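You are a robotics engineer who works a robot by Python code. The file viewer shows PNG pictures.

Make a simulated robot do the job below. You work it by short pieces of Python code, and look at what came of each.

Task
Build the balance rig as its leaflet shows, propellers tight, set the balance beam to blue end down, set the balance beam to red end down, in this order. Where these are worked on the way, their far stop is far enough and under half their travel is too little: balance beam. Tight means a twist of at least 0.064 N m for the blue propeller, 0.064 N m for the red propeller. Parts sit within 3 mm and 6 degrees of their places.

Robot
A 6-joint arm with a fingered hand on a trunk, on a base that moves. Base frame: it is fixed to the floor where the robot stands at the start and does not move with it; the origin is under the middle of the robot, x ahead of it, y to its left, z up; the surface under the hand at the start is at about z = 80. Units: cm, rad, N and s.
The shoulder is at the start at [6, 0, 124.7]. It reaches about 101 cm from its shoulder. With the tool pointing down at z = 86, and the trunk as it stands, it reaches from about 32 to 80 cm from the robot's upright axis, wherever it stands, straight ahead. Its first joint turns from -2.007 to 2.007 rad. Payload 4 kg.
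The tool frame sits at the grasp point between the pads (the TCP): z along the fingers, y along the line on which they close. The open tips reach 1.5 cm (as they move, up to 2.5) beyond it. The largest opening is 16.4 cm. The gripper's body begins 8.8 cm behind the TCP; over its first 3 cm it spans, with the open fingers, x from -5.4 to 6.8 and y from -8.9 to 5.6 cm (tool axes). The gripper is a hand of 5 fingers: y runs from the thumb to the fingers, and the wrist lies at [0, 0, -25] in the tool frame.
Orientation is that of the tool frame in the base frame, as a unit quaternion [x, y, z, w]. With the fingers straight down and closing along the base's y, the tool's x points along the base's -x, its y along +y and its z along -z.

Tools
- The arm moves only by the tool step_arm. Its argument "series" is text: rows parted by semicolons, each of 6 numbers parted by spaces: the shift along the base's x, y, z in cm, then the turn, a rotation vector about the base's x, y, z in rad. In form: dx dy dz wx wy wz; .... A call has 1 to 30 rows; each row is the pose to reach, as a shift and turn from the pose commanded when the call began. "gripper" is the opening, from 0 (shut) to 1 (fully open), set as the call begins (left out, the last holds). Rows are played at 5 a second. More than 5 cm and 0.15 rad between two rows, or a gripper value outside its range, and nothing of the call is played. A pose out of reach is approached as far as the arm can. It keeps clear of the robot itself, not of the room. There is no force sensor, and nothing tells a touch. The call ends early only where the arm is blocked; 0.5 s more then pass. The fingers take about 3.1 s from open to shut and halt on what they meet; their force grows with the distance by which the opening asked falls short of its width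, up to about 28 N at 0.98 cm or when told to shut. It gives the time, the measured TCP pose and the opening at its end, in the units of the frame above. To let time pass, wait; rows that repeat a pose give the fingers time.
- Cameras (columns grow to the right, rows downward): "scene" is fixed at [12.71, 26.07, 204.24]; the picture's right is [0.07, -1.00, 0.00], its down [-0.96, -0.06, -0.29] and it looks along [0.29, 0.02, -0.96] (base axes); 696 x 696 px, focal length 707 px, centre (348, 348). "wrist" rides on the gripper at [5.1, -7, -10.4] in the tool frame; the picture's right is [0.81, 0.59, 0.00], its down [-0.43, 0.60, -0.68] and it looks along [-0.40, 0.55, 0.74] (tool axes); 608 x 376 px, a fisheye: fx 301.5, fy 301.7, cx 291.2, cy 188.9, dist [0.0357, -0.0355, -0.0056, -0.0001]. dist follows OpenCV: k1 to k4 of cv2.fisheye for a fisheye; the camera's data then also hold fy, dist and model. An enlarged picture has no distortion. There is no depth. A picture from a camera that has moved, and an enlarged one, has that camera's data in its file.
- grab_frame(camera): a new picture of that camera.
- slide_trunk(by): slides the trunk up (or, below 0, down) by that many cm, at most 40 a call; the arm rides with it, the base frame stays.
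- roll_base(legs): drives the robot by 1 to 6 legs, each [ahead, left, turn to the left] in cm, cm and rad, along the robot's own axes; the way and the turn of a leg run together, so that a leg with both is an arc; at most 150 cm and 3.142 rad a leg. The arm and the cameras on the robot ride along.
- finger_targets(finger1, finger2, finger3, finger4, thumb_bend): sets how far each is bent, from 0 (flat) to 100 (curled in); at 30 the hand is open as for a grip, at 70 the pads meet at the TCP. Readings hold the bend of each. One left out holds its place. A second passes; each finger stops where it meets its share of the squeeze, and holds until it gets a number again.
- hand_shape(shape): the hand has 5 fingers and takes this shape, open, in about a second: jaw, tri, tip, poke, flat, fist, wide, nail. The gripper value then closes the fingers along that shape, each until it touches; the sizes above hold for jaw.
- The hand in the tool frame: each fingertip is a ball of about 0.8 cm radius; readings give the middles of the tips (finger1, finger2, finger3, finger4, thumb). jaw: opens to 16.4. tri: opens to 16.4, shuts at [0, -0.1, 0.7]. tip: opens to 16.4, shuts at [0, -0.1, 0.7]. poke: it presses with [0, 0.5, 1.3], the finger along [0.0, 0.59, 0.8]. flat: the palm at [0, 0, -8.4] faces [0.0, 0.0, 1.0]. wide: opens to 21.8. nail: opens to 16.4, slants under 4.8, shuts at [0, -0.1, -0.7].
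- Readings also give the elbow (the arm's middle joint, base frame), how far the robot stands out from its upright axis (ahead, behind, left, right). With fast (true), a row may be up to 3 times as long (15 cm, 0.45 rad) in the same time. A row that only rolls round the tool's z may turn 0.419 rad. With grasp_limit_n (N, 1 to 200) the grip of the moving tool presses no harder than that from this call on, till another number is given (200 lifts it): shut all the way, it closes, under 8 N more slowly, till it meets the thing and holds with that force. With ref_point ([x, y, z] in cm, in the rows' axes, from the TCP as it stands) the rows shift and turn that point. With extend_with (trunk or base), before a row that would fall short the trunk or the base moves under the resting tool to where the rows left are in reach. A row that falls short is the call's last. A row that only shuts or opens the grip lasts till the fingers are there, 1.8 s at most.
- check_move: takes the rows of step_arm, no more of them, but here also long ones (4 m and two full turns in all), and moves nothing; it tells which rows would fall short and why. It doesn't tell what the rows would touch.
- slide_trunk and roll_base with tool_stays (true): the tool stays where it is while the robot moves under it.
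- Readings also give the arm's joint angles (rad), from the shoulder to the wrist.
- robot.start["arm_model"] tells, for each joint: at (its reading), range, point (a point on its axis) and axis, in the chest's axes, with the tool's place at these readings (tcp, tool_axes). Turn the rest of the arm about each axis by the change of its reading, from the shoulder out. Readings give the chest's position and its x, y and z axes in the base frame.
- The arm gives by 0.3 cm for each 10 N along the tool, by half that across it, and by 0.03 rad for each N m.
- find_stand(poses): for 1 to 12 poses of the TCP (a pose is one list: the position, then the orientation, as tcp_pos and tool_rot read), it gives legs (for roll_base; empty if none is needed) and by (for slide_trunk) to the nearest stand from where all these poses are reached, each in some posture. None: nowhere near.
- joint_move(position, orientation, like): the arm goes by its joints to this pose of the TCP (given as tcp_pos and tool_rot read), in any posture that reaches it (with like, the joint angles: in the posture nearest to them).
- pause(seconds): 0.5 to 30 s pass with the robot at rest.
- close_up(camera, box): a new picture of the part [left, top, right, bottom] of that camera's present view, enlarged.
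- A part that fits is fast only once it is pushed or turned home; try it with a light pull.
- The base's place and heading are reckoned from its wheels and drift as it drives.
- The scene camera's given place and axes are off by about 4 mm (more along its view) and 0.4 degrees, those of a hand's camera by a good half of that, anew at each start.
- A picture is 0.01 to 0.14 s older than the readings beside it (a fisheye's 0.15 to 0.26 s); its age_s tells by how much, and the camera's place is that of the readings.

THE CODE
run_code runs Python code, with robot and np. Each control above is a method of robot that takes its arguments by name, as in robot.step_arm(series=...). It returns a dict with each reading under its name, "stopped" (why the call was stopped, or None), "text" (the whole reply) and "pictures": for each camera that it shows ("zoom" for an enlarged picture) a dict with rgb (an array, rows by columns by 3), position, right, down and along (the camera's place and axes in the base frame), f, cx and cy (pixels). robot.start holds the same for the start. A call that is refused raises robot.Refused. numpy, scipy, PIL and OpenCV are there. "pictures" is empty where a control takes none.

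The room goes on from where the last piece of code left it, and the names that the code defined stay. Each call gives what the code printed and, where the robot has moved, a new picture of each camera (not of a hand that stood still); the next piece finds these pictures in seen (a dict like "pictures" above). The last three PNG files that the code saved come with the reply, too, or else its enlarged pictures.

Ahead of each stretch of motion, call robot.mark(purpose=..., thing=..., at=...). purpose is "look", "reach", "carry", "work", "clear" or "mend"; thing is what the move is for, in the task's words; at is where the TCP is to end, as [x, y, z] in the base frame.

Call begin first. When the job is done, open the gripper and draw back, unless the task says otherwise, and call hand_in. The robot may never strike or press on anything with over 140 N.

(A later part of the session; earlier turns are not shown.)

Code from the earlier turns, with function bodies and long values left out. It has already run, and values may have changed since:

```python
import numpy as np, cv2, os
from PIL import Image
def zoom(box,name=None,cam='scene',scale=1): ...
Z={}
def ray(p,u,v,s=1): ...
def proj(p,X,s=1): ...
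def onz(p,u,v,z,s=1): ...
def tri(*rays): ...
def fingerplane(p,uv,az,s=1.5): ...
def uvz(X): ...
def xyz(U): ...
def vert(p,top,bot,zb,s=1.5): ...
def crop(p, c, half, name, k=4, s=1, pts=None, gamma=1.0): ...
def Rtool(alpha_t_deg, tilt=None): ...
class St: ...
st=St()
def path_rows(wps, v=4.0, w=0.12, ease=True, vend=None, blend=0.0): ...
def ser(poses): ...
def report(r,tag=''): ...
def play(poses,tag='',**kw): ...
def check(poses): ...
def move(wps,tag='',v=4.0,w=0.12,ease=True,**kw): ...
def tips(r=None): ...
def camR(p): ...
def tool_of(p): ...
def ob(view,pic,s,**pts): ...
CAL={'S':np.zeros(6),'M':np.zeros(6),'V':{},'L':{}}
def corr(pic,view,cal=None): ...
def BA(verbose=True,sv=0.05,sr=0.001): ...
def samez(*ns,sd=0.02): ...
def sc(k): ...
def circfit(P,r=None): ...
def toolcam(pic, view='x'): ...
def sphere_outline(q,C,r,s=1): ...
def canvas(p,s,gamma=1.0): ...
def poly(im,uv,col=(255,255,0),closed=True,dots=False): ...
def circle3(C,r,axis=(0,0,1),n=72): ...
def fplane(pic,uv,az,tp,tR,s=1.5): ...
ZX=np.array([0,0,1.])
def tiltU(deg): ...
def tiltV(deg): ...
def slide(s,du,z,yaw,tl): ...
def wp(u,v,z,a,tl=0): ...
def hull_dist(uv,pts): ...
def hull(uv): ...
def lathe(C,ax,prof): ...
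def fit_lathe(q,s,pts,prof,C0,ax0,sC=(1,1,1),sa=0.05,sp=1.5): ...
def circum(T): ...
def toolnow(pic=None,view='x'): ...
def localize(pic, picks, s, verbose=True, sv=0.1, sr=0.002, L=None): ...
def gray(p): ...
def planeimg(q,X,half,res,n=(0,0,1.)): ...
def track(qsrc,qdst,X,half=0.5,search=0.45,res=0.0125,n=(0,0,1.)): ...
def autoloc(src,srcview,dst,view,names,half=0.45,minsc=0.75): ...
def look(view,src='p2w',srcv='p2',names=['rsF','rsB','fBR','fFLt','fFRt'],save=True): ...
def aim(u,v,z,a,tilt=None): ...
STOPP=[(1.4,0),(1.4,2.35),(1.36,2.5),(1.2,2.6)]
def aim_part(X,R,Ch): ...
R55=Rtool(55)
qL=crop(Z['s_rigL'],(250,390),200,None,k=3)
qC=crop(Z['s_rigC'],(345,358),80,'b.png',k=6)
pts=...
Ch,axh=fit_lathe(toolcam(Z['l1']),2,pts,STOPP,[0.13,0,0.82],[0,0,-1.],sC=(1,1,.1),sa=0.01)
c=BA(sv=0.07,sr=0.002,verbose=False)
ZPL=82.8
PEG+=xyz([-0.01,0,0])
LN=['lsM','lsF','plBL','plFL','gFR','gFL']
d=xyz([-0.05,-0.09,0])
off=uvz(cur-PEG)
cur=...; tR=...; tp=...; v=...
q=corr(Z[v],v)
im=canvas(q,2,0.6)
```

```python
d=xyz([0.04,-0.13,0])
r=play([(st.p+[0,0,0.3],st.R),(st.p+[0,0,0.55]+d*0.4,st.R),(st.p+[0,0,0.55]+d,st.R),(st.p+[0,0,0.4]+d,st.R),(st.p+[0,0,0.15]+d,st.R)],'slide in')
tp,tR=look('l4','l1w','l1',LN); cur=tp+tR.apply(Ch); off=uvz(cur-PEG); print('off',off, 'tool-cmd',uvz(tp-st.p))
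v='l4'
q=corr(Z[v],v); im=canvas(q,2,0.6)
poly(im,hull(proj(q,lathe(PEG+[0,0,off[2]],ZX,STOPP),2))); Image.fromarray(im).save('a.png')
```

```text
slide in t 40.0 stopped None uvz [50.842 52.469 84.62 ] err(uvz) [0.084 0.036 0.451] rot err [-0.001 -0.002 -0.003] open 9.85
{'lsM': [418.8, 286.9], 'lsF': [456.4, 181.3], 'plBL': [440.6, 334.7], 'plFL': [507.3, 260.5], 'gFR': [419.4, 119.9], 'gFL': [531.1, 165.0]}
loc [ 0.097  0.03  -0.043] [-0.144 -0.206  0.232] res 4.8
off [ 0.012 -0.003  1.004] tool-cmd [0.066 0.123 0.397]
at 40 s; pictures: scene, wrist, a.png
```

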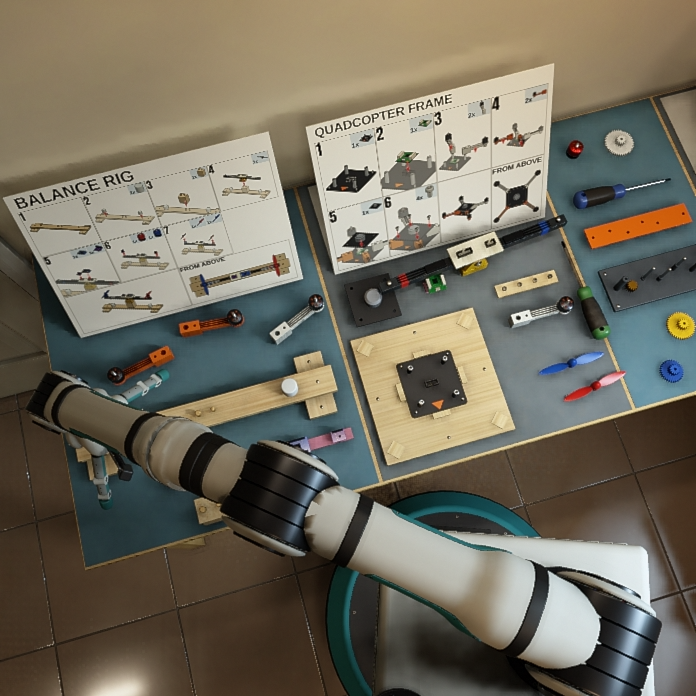

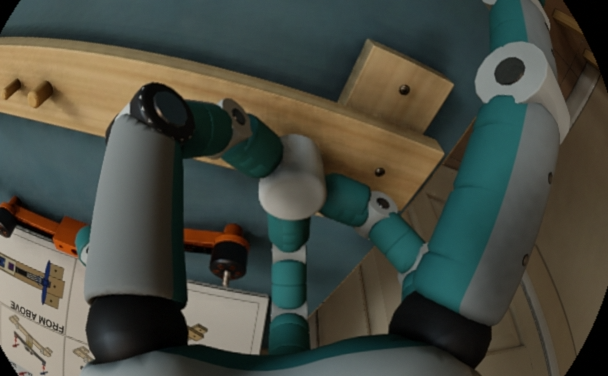

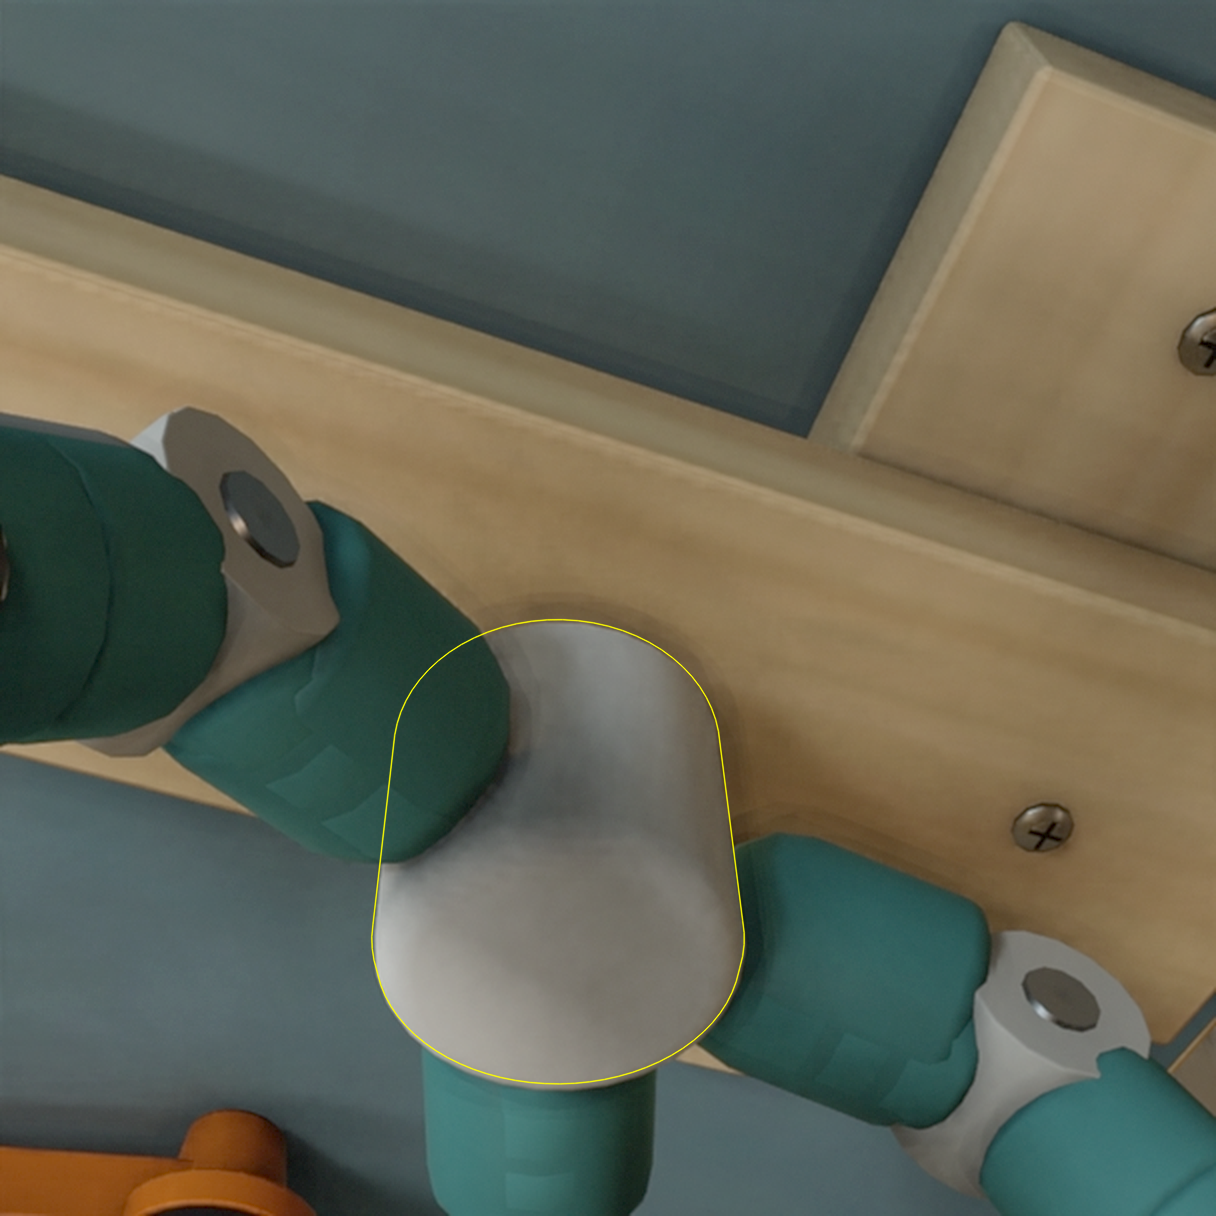

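```python
from scipy.ndimage import map_coordinates, gaussian_filter
def edge_at(p,uv,n,s=2,half=7,ch=None,sig=0.8):
    a=p['rgb'].astype(float); t=np.arange(-half,half+.01,0.1); n=np.array(n,float);n/=np.linalg.norm(n); tt=np.array([-n[1],n[0]])
    c=(np.array(uv,float)+.5)/s-.5; prof=np.zeros((len(t),3))
    for k in np.arange(-4,4.1,1):
        P=c+np.outer(t,n)+k*tt
        for j in range(3): prof[:,j]+=map_coordinates(a[...,j],[P[:,1],P[:,0]],order=1)
    g=np.linalg.norm(np.gradient(gaussian_filter(prof,(sig*10,0)),axis=0),axis=1); i=np.argmax(g[5:-5])+5
    return t[i]*s
E={'bot':((555,620),(0,-1)),'botR':((660,650),(.6,-.8)),'sideR':((722,780),(1,-.15)),'topR':((743,935),(1,0)),'top':((560,1085),(0,1)),'topL':((376,940),(-1,0))}
for k in ['l1','l2','l3','l4']: print(k,{n:round(edge_at(Z[k],*e),1) for n,e in E.items()})
for k in ['l2','l3','l4']:
    tp,tR=toolnow(Z[k],k); print(k,uvz(tp),uvz((tR*R55.inv()).as_rotvec()))
Z['l4z']=zoom([250,105,351,206],'a.png',cam='wrist',scale=2)
```

```text
l1 {'bot': np.float64(0.6), 'botR': np.float64(-1.2), 'sideR': np.float64(-0.2), 'topR': np.float64(0.4), 'top': np.float64(-0.4), 'topL': np.float64(1.6)}
l2 {'bot': np.float64(-0.2), 'botR': np.float64(-1.4), 'sideR': np.float64(-1.4), 'topR': np.float64(0.4), 'top': np.float64(-0.4), 'topL': np.float64(1.6)}
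l3 {'bot': np.float64(-3.6), 'botR': np.float64(-5.2), 'sideR': np.float64(-3.2), 'topR': np.float64(2.8), 'top': np.float64(5.4), 'topL': np.float64(0.2)}
l4 {'bot': np.float64(-2.4), 'botR': np.float64(-1.6), 'sideR': np.float64(-0.4), 'topR': np.float64(0.4), 'top': np.float64(3.8), 'topL': np.float64(1.6)}
l2 [50.899 52.711 84.805] [-0.001 -0.004 -0.004]
l3 [50.762 52.699 84.6  ] [-0.002 -0.006 -0.003]
l4 [50.824 52.556 84.565] [ 0.001 -0.005 -0.002]
at 40 s; pictures: a.png
```

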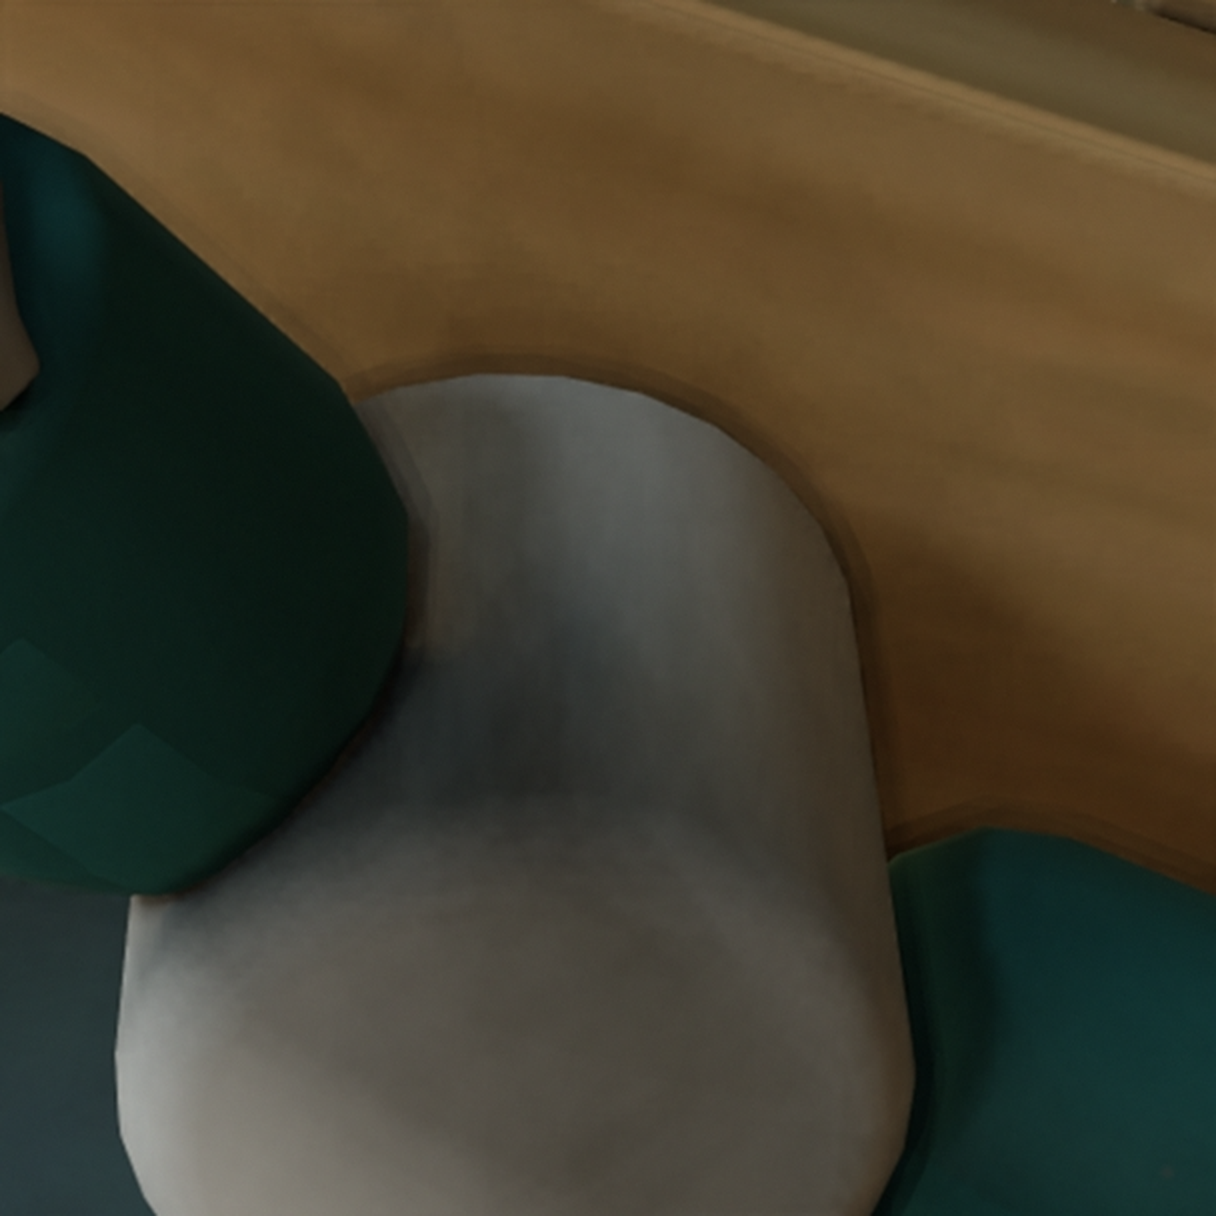

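```python
d=xyz([-0.16,-0.05,0])
r=play([(st.p+[0,0,0.12]+d*0.5,st.R),(st.p+[0,0,0.12]+d,st.R),(st.p+[0,0,-0.1]+d,st.R),(st.p+[0,0,-0.3]+d,st.R)],'slide in')
LN=['lsM','lsF','plFL','gFR','gFL']
tp,tR=look('l5','l1w','l1',LN); cur=tp+tR.apply(Ch); off=uvz(cur-PEG); print('off',off, 'tool-cmd',uvz(tp-st.p))
print({n:round(float(edge_at(Z['l5'],*e)),1) for n,e in E.items()})
```

```text
slide in t 41.2 stopped None uvz [50.699 52.424 84.09 ] err(uvz) [0.101 0.041 0.221] rot err [-0.004 -0.003 -0.003] open 9.85
{'lsM': [422.0, 296.7], 'lsF': [460.8, 189.8], 'plFL': [512.8, 270.1], 'gFR': [424.0, 128.3], 'gFL': [537.6, 173.3]}
loc [ 0.094 -0.03  -0.006] [-0.04  -0.146 -0.026] res 0.5
off [-0.064 -0.088  0.487] tool-cmd [0.151 0.09  0.179]
{'bot': -1.4, 'botR': -1.2, 'sideR': -0.2, 'topR': 1.4, 'top': 2.0, 'topL': 0.8}
at 41 s; pictures: scene, wrist, 126_zoom.png, 127_zoom.png
```

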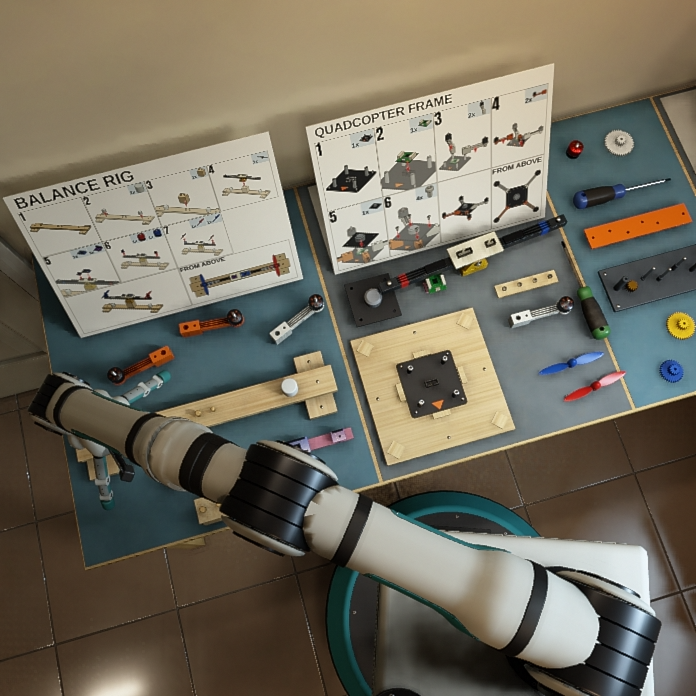

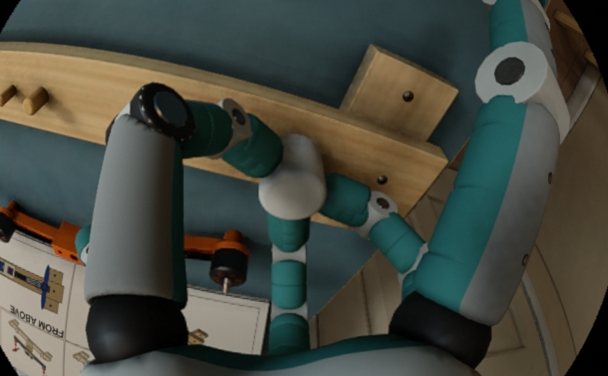

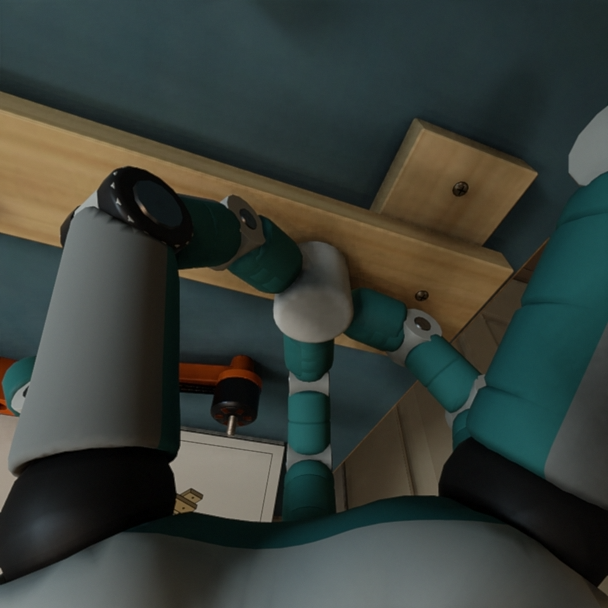

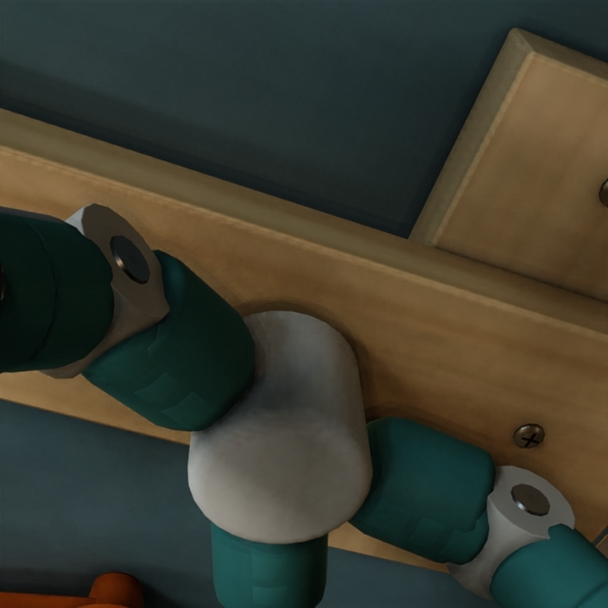

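```python
r=move([(st.p+xyz([0.08,0.04,-1.35]),st.R)],'press',v=0.4)
tp,tR=look('l6','l1w','l1',LN); cur=tp+tR.apply(Ch); off=uvz(cur-PEG); print('off',off, 'tool-cmd',uvz(tp-st.p))
print({n:round(float(edge_at(Z['l6'],*e,half=12)),1) for n,e in E.items()})
dz=uvz(tp-st.p)[2]
r=move([(st.p+[0,0,dz+0.25],st.R)],'pull',v=0.5)
tp,tR=look('l7','l1w','l1',LN); cur=tp+tR.apply(Ch); off=uvz(cur-PEG); print('off',off, 'tool-cmd',uvz(tp-st.p))
print({n:round(float(edge_at(Z['l7'],*e,half=12)),1) for n,e in E.items()})
q=corr(Z['l7'],'l7'); im=canvas(q,2,0.6)
poly(im,hull(proj(q,lathe(PEG,ZX,STOPP),2))); Image.fromarray(im).save('a.png')
```

```text
press t 42.6 stopped None uvz [50.78  52.502 83.56 ] err(uvz) [0.102 0.078 1.041] rot err [ 0.003 -0.008 -0.003] open 9.75
{'lsM': [423.4, 303.6], 'lsF': [463.5, 193.8], 'plFL': [516.9, 276.1], 'gFR': [425.6, 130.4], 'gFL': [542.8, 177.0]}
loc [ 0.016  0.024 -0.   ] [-0.025 -0.044  0.026] res 0.4
off [-0.016  0.012 -0.043] tool-cmd [0.117 0.148 0.999]
{'bot': -5.2, 'botR': -8.4, 'sideR': -4.6, 'topR': -6.0, 'top': 10.6, 'topL': 11.0}
pull t 43.9 stopped None uvz [50.688 52.482 83.74 ] err(uvz) [ 0.01   0.058 -0.028] rot err [-0.002 -0.004 -0.003] open 9.85
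{'lsM': [423.2, 302.4], 'lsF': [463.3, 193.6], 'plFL': [516.3, 275.4], 'gFR': [425.7, 131.0], 'gFL': [541.4, 177.1]}
loc [ 0.093 -0.023 -0.061] [-0.176 -0.207 -0.024] res 0.6
off [-0.073 -0.083  0.171] tool-cmd [ 0.062  0.056 -0.036]
{'bot': -0.6, 'botR': -8.0, 'sideR': -0.6, 'topR': -2.0, 'top': 0.6, 'topL': 3.6}
at 44 s; pictures: scene, wrist, a.png
```

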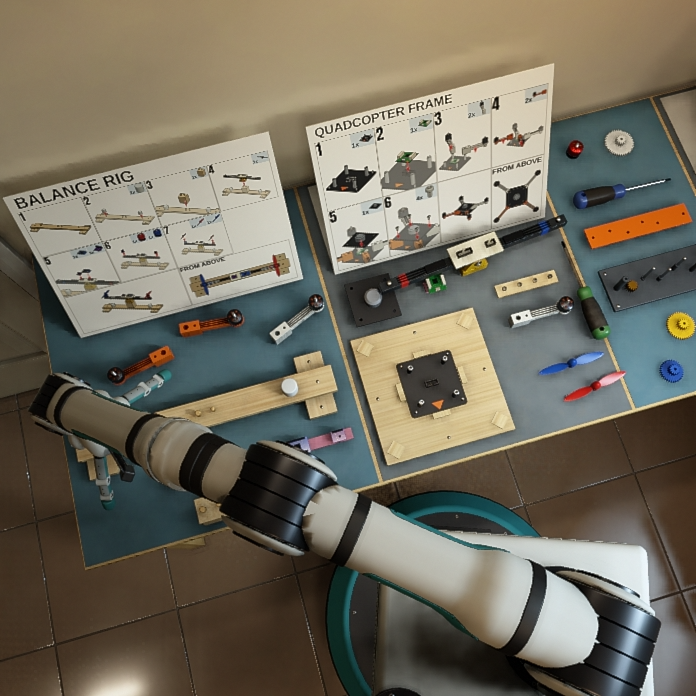

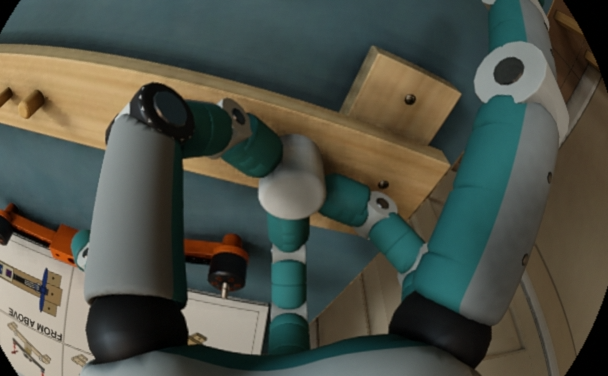

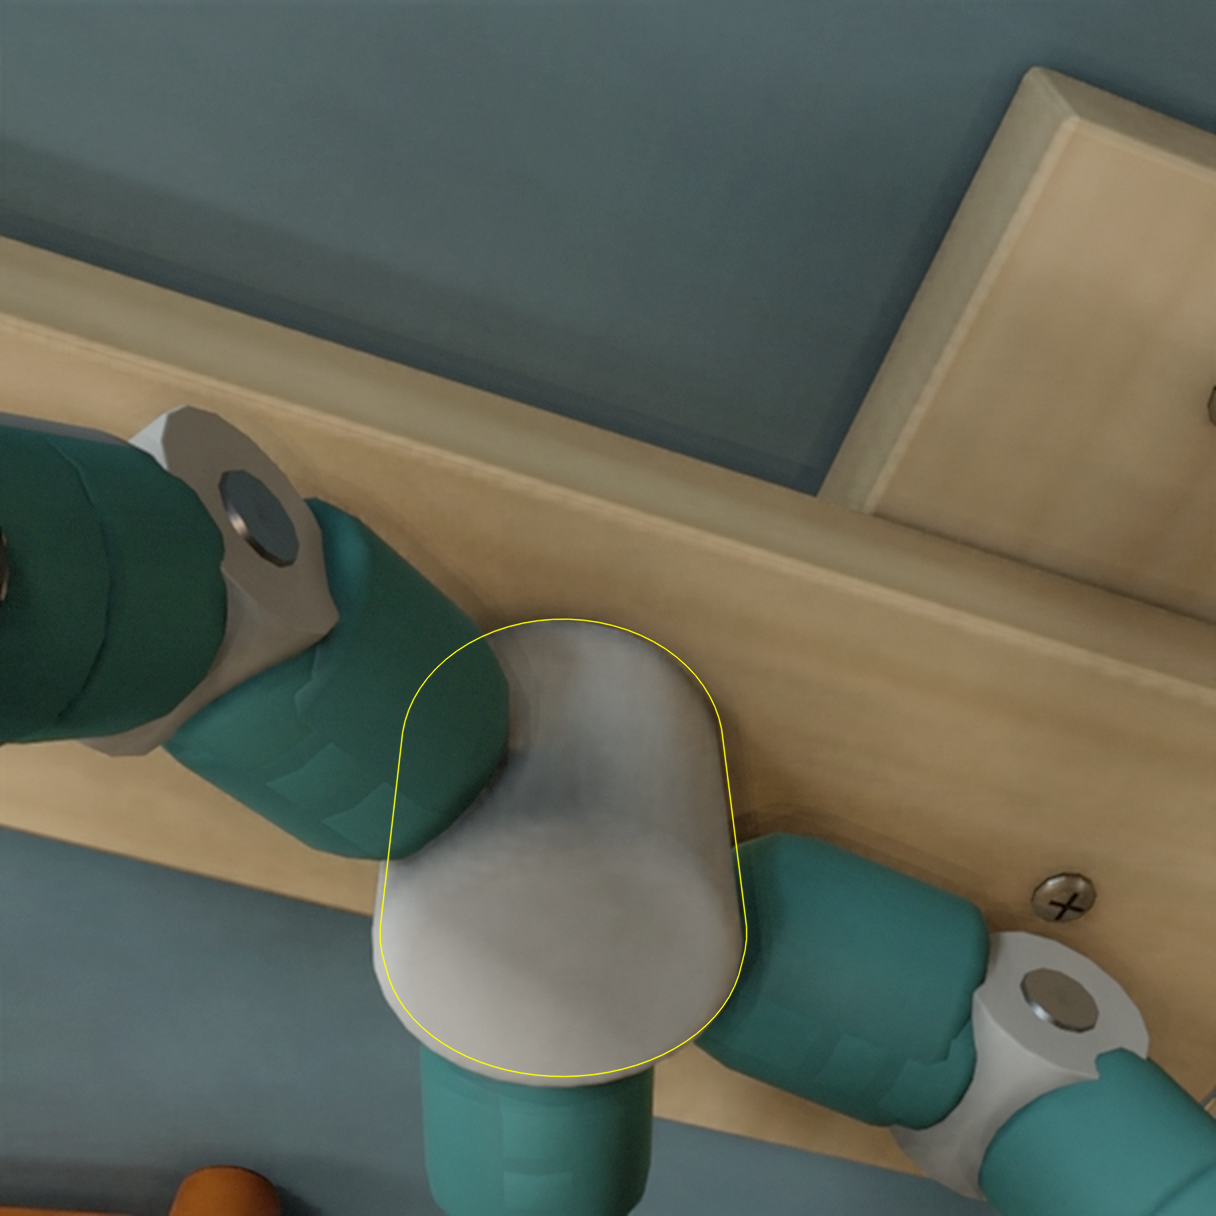

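```python
robot.mark(purpose='work',thing='second stop: light pull',at=np.round(st.p+[0,0,0.25],1).tolist())
r=play([(st.p+[0,0,0.25],st.R)],'pull')
tp,tR=look('l8','l1w','l1',LN); cur=tp+tR.apply(Ch); off=uvz(cur-PEG); print('off',off, 'tool-cmd',uvz(tp-st.p))
print({n:round(float(edge_at(Z['l8'],*e,half=12)),1) for n,e in E.items()})
q=corr(Z['l8'],'l8'); im=canvas(q,2,0.6)
poly(im,hull(proj(q,lathe(PEG,ZX,STOPP),2))); Image.fromarray(im).save('a.png')
```

```text
pull t 44.4 stopped None uvz [50.703 52.317 83.91 ] err(uvz) [ 0.025 -0.107 -0.108] rot err [-0.002 -0.004 -0.003] open 9.86
{'lsM': [423.0, 301.8], 'lsF': [462.9, 193.4], 'plFL': [515.5, 274.8], 'gFR': [425.5, 130.9], 'gFL': [540.8, 176.9]}
loc [ 0.057 -0.02  -0.062] [-0.171 -0.203  0.041] res 0.6
off [-0.081 -0.09   0.213] tool-cmd [ 0.053  0.048 -0.244]
{'bot': 2.0, 'botR': -6.4, 'sideR': 0.2, 'topR': -1.4, 'top': -4.0, 'topL': 1.6}
at 44 s; pictures: scene, wrist, a.png
```

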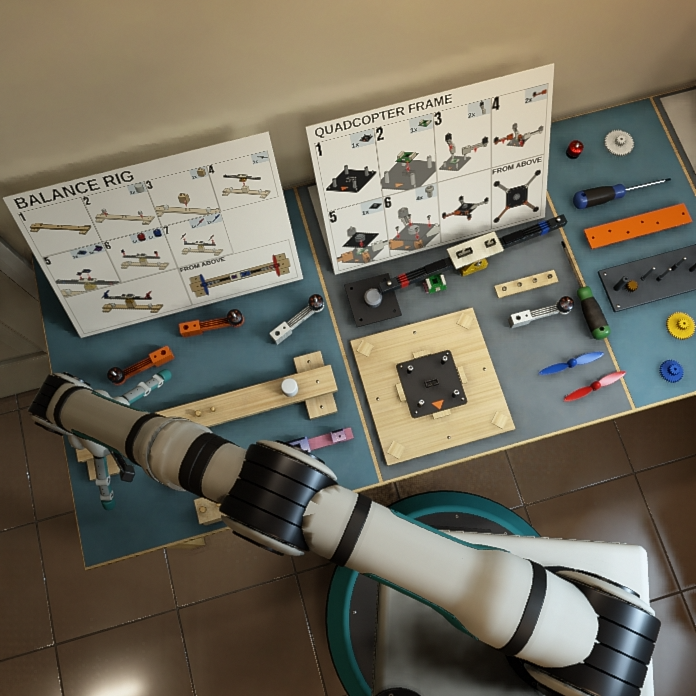

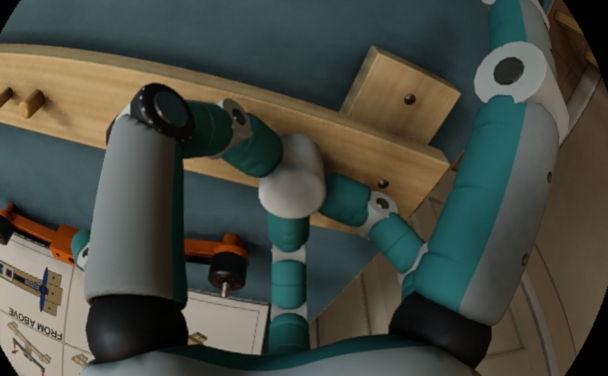

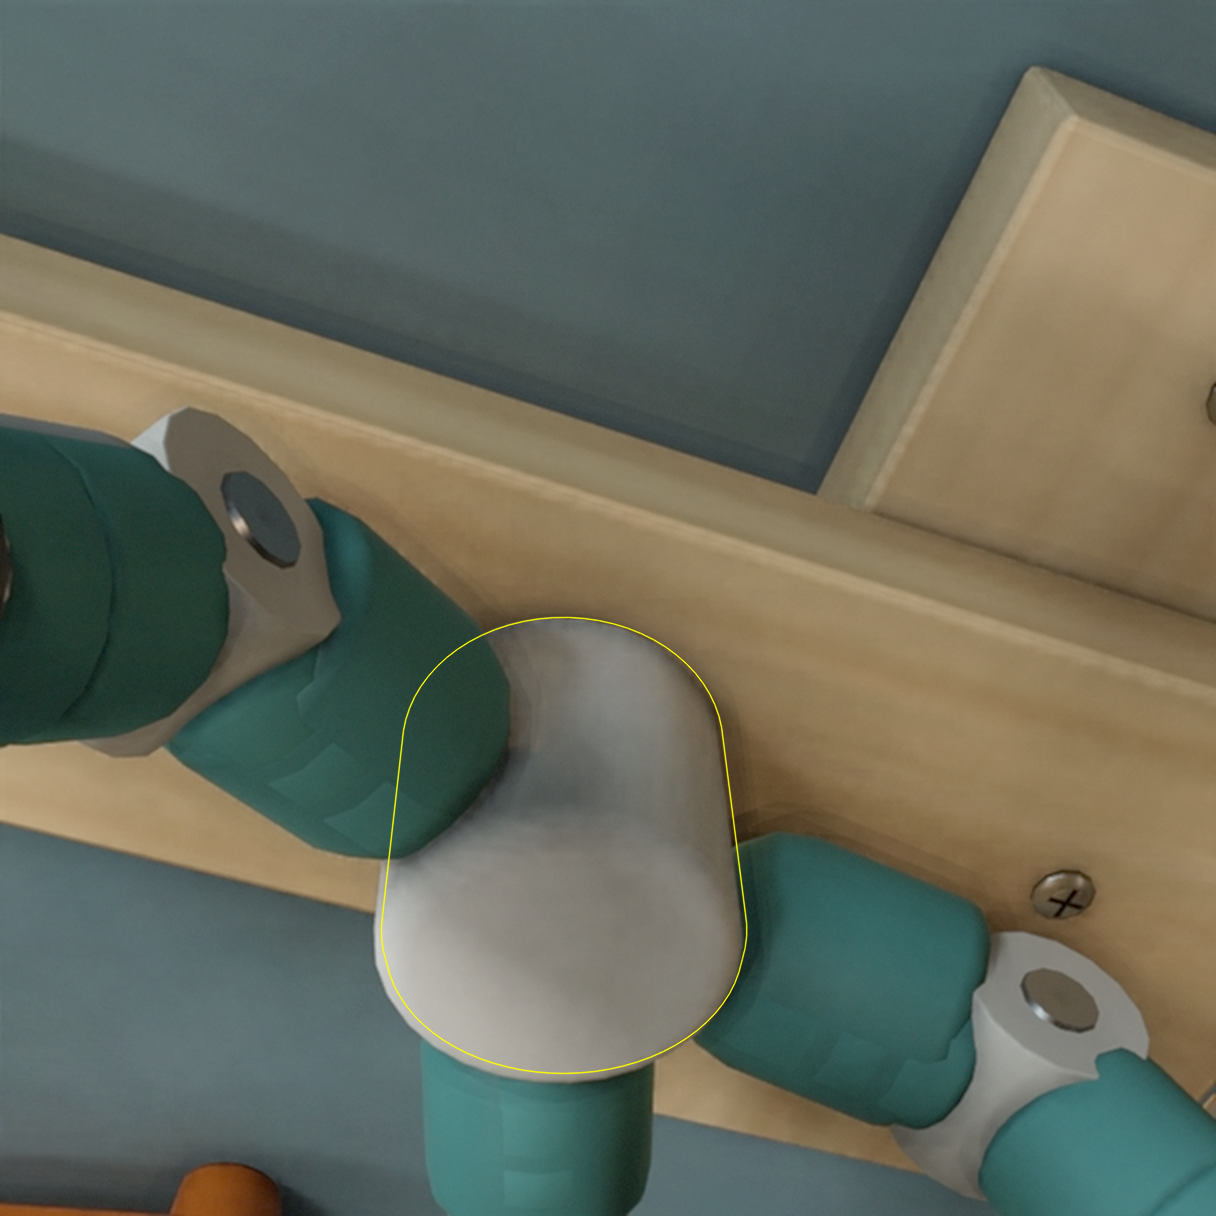

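```python
ZT=80.10
P=sc('post2')
print(vert(P,(661,461),(711,487),ZT),vert(P,(714,674),(760,688),ZT),vert(P,(446,754),(505,766),ZT))
cs=np.array([uvz(onz(P,*uv,ZT+5.5,1.5)) for uv in [(398,540),(661,461),(714,674),(446,754)]]); print(cs)
pc=cs.mean(0); e=(cs[0]+cs[3]-cs[1]-cs[2])/2; pyaw=np.degrees(np.arctan2(-e[0],e[1])); print(pc,pyaw,np.linalg.norm(e),np.linalg.norm((cs[0]+cs[1]-cs[2]-cs[3])/2))
print('pegs',[uvz(onz(P,*uv,ZT+5.5+1.3,1.5)) for uv in [(471,626),(612,582)]])
OFF=np.array([0.0,0.03,0.1])
robot.mark(purpose='clear',thing='second stop',at=np.round(st.p+[0,0,5],1).tolist())
r=play([(st.p+[0,0,-0.25],st.R)],'open',gripper=0.26)
robot.mark(purpose='reach',thing='post',at=xyz([pc[0]+0.25,pc[1],84.9]).round(1).tolist())
r=move([(st.p+[0,0,4.5],st.R),aim(45,48,92,38),aim(pc[0]+1.5,pc[1]+1,93,pyaw+4),aim(pc[0]+0.25,pc[1],91.5,pyaw)],'hover post',v=4,w=0.14)
Z['q1']=zoom([200,0,400,200],'a.png',cam='wrist',scale=2); print(uvz(toolnow(Z['q1'])[0]))
Z['stopL']=zoom([60,385,176,501],'b.png',scale=1.2)
```

```text
(array([36.216, 37.351, 80.1  ]), np.float64(5.60643172673889), [0.003, 0.003]) (array([32.312, 37.299, 80.1  ]), np.float64(5.291123834076515), [0.02, 0.02]) (array([32.218, 42.261, 80.1  ]), np.float64(5.477525466488856), [0.011, 0.011])
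[[36.141 42.302 85.6  ]
 [36.225 37.371 85.6  ]
 [32.258 37.292 85.6  ]
 [32.195 42.268 85.6  ]]
[34.205 39.808 85.6  ] 0.8455838758346222 4.953791031282604 3.956879269237034
pegs [array([34.132, 41.118, 86.9  ]), array([34.201, 38.51 , 86.9  ])]
open t 45.6 stopped None uvz [50.512 52.406 83.96 ] err(uvz) [-0.166 -0.017  0.192] rot err [-0.001 -0.006 -0.003] open 4.51
hover post t 48.6 stopped None uvz [34.651 39.728 91.75 ] err(uvz) [ 0.196 -0.05   0.35 ] rot err [-0.002 -0.004  0.001] open 4.15
[34.598 39.768 91.69 ]
at 49 s; pictures: scene, wrist, a.png, b.png
```

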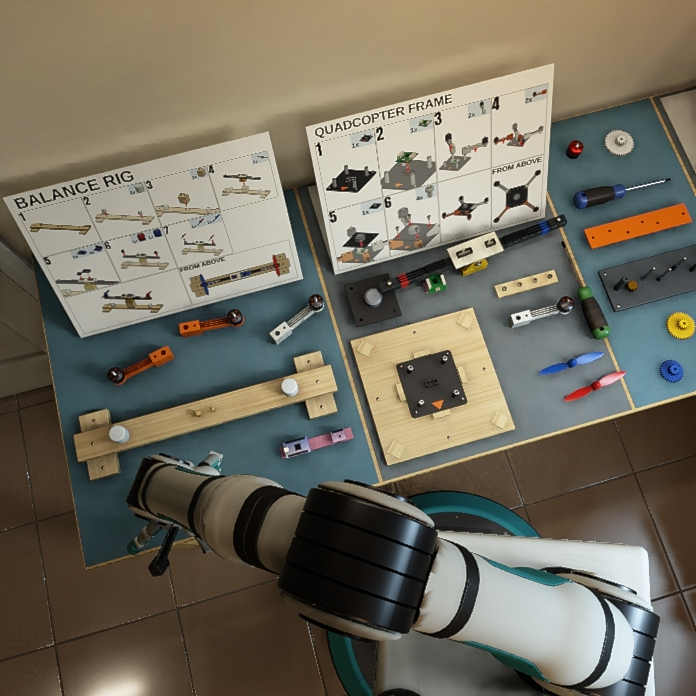

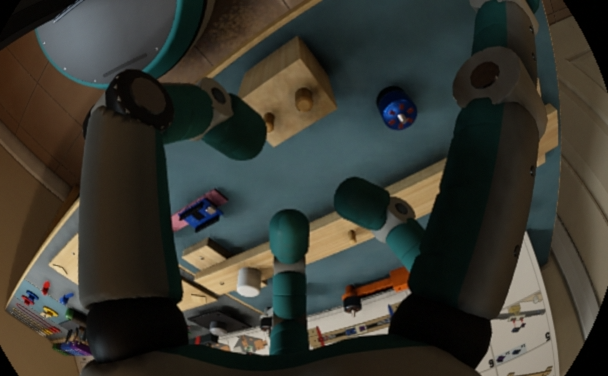

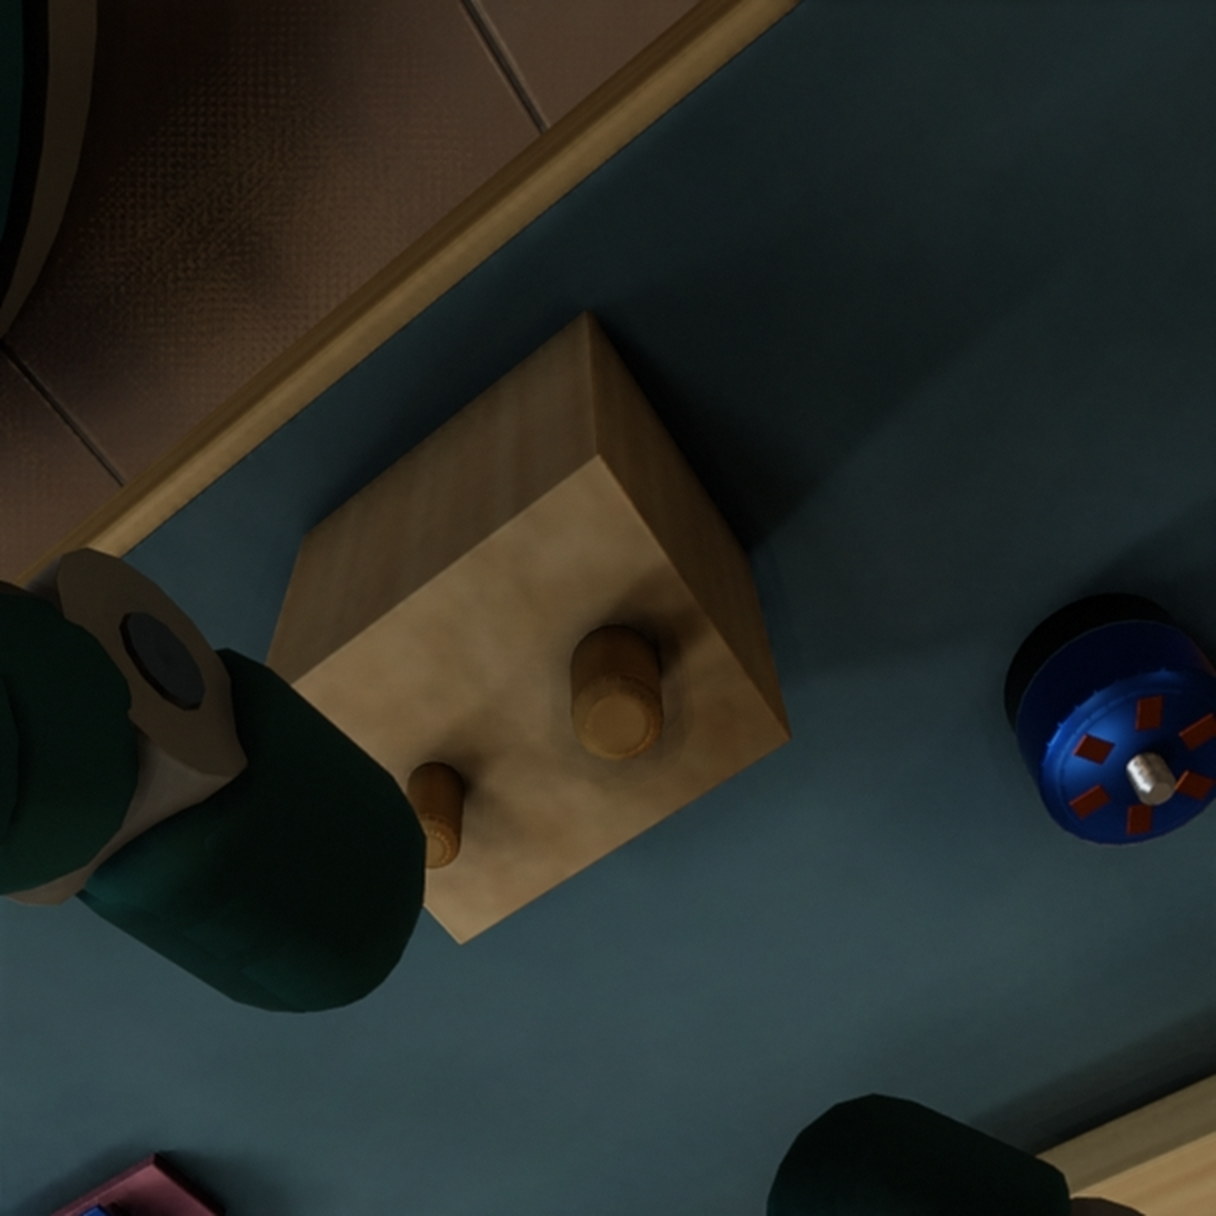

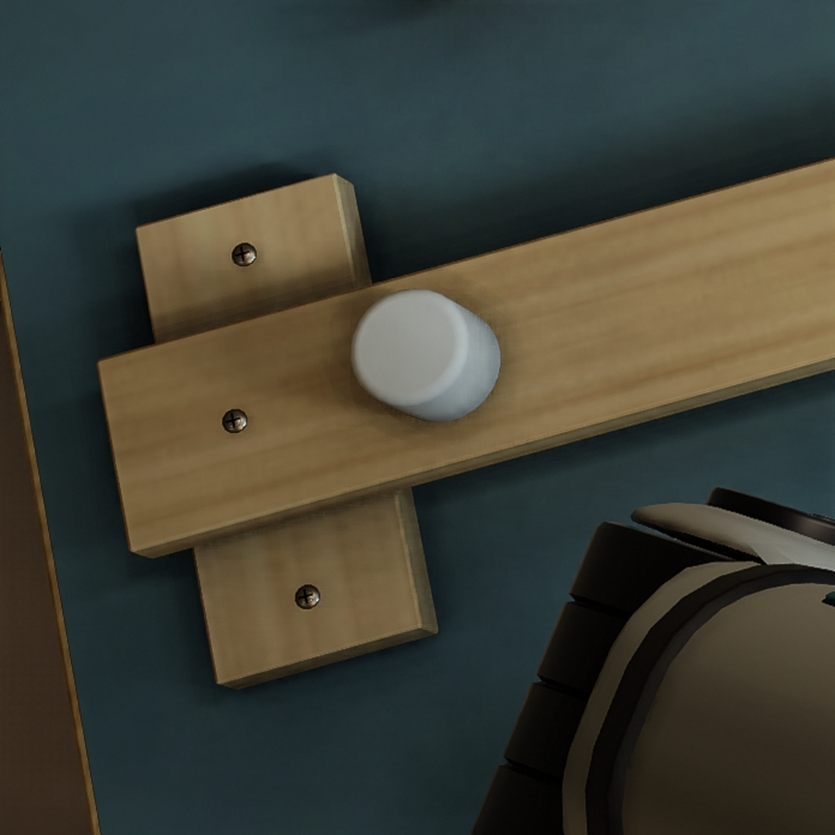

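```python
ob('S',Z['post2'],1.5,poBL=(398,540),poBR=(661,461),poFL=(446,754),poFLb=(505,766),poFRb=(760,688),poBig=(471,626),bshaft=(190,353))
ob('q1',Z['q1'],2,poBL=(791,739),poBR=(461,944),poFL=(599,456),poFLb=(587,312),poFRb=(303,537),poBig=(618,724),bshaft=(1156,790))
samez('poBL','poBR','poFL',sd=.03); samez('poFLb','poFRb','fFLb',sd=.05)
c=BA(sv=0.07,sr=0.002)
for n in ['poBL','poBR','poFL','poFLb','poFRb','poBig','bshaft','fFLb','lsM','rsM','pegB','pegS']: print(n,uvz(c['L'][n]))
pc=uvz((c['L']['poBR']+c['L']['poFL'])/2); print(pc)
tp,tR=toolnow(Z['q1'],'q1'); print(uvz(tp-st.p))
```

```text
rms 0.7737915481989012 big [('axle', 'w0', [-2.4, 3.2])]
S [-0.088  0.081 -0.535] [-0.251  2.946  1.305] M [ 0.006 -0.055 -0.06 ] [-3.568  2.125 -0.208] sdM [0.086 0.088 0.19 ] [2.193 2.364 1.573]
h1 [ 0.012 -0.024 -0.003] [-0.328  0.106 -0.079]
l1 [-0.002 -0.051 -0.024] [-0.82  -0.387  0.981]
p1 [-0.015  0.08  -0.063] [0.561 0.517 0.186]
p2 [ 0.03  -0.066  0.114] [-0.428 -0.652  0.264]
p3 [ 0.05   0.03  -0.035] [ 0.205  0.003 -0.295]
q1 [-0.056  0.017  0.01 ] [0.446 0.02  0.247]
w0 [-0.017  0.012  0.008] [ 1.365  0.81  -1.23 ]
poBL [36.125 42.215 85.639]
poBR [36.207 37.289 85.638]
poFL [32.181 42.153 85.645]
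poFLb [32.201 42.142 80.201]
poFRb [32.28  37.212 80.184]
poBig [34.128 41.023 87.098]
bshaft [40.805 45.591 83.497]
fFLb [44.883 20.418 80.196]
lsM [50.544 57.502 82.931]
rsM [50.603 17.512 82.935]
pegB [50.572 38.81  84.173]
pegS [50.602 36.217 84.111]
[34.194 39.721 85.642]
[0.096 0.025 0.3  ]
at 49 s; pictures: none, as the robot has not moved
```

```python
OFF=np.array([0.08,0.03,0.25])
r=move([aim(pc[0]+0.25,pc[1],89,0.9),aim(pc[0]+0.25,pc[1],84.8,0.9)],'down post',v=1.8,gripper=0.4); tips()
Z['q2']=zoom([170,30,410,270],'a.png',cam='wrist',scale=2); print(uvz(toolnow(Z['q2'])[0]))
```

```text
down post t 50.2 stopped None uvz [34.47  39.697 84.71 ] err(uvz) [0.106 0.006 0.16 ] rot err [-0.002 -0.004 -0.   ] open 6.62
tips [[11.21, -3.76, -0.96], [2.34, 3.35, 0.28], [-2.47, 3.29, 0.3], [-11.16, -3.65, -0.99], [0.01, -4.15, 0.31]] r [11.824  4.086  4.114 11.742  4.15 ] bend [0.0, 55.0, 55.0, 0.0, 50.0] q [-1.311, 0.866, 0.0, 1.831, -0.01, 0.443, 0.963]
[34.276 39.762 84.437]
at 50 s; pictures: scene, wrist, a.png
```

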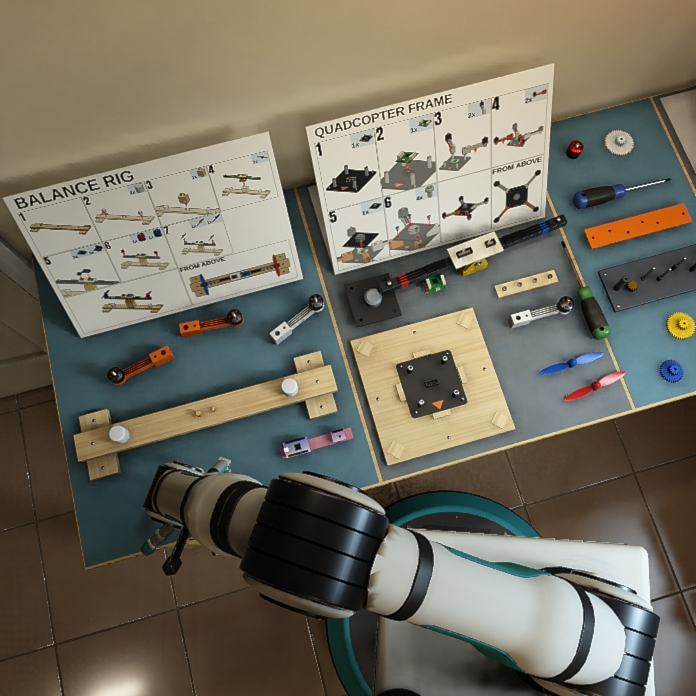

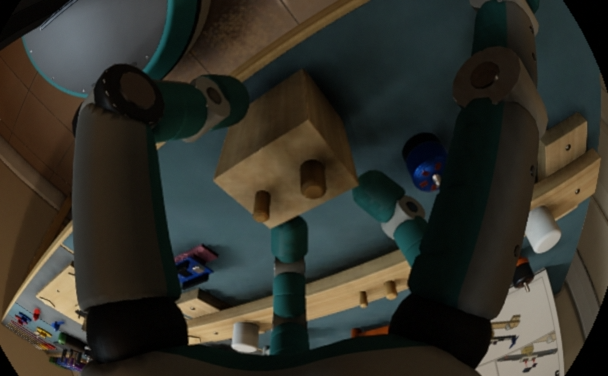

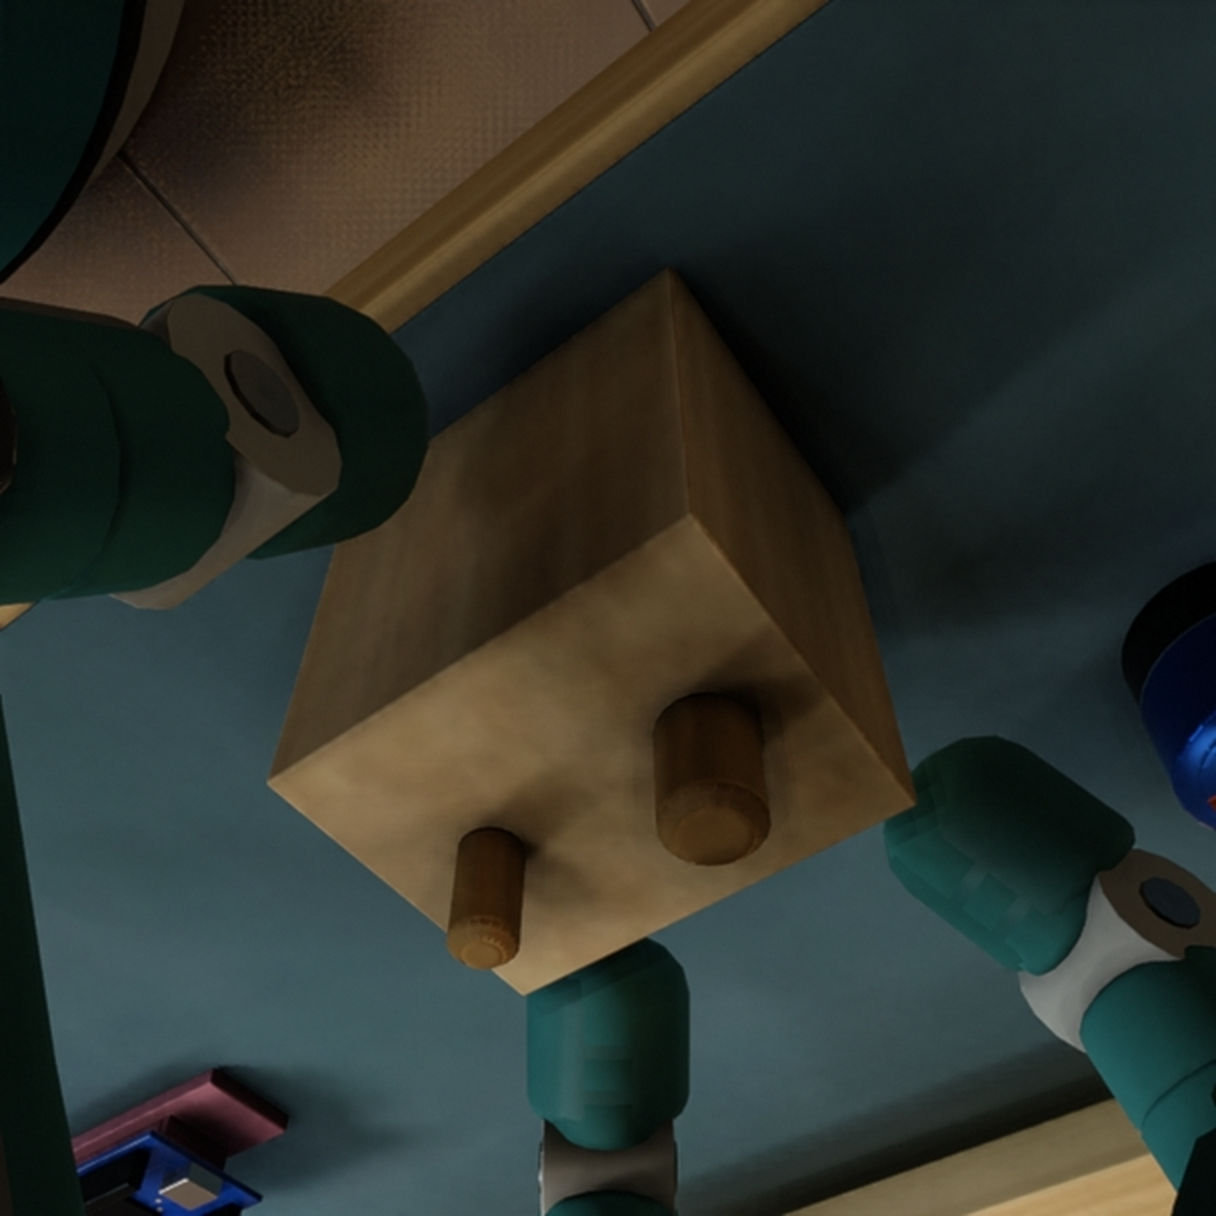

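```python
ob('q2',Z['q2'],2,poBL=(916,803),poBR=(524,995),poFL=(691,515),poFLb=(668,267),poBig=(715,835),poFR=(269,783),poSm=(482,954))
ob('S',Z['post2'],1.5,poFR=(714,674),poSm=(612,582))
c=BA(sv=0.1,sr=0.002)
for n in ['poBL','poBR','poFL','poFR','poFLb','poFRb','poBig','poSm']: print(n,uvz(c['L'][n]))
print(uvz(toolnow(Z['q2'],'q2')[0]))
r=robot.finger_targets(finger1=0,finger2=80,finger3=80,finger4=0,thumb_bend=80); report(r,'close'); tips()
Z['q3']=zoom([170,30,410,270],'a.png',cam='wrist',scale=2); print(uvz(toolnow(Z['q3'])[0]))
```

```text
rms 0.766481370141203 big [('axle', 'w0', [-2.3, 3.4])]
S [-0.086  0.116 -0.478] [-0.498  3.416  1.889] M [ 0.059 -0.038 -0.053] [-3.27   1.997 -0.368] sdM [0.096 0.099 0.19 ] [2.277 2.423 1.718]
h1 [ 0.022 -0.054 -0.027] [-0.366  0.078  0.148]
l1 [-0.027 -0.046 -0.031] [-0.78  -0.342  1.294]
p1 [-0.036  0.073 -0.075] [0.276 0.433 0.124]
p2 [ 0.006 -0.074  0.122] [-0.129 -0.341  0.104]
p3 [ 0.045  0.017 -0.06 ] [ 0.137 -0.001 -0.361]
q1 [-0.151  0.022 -0.076] [ 0.015 -0.032  0.543]
q2 [0.14  0.043 0.162] [ 0.582 -0.269 -0.511]
w0 [ 0.006  0.013 -0.001] [ 1.092  0.569 -1.271]
poBL [36.091 42.286 85.45 ]
poBR [36.175 37.342 85.456]
poFL [32.13  42.217 85.459]
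poFR [32.226 37.28  85.432]
poFLb [32.133 42.21  80.044]
poFRb [32.222 37.271 80.033]
poBig [34.106 41.092 86.878]
poSm [34.159 38.487 86.856]
[34.422 39.755 84.599]
close t 51.5 stopped None uvz [34.369 39.712 85.03 ] err(uvz) [0.005 0.02  0.48 ] rot err [-0.002 -0.004 -0.   ] open 10.61
tips [[11.74, -3.83, -1.48], [1.79, 2.68, 0.87], [-1.78, 2.71, 0.79], [-11.34, -3.74, -1.24], [0.05, -2.47, 1.21]] r [12.349  3.223  3.242 11.941  2.471] bend [0.0, 57.0, 57.0, 0.0, 67.0] q [-1.311, 0.86, 0.0, 1.831, -0.005, 0.45, 0.958]
[34.327 39.77  84.972]
at 51 s; pictures: scene, wrist, a.png
```

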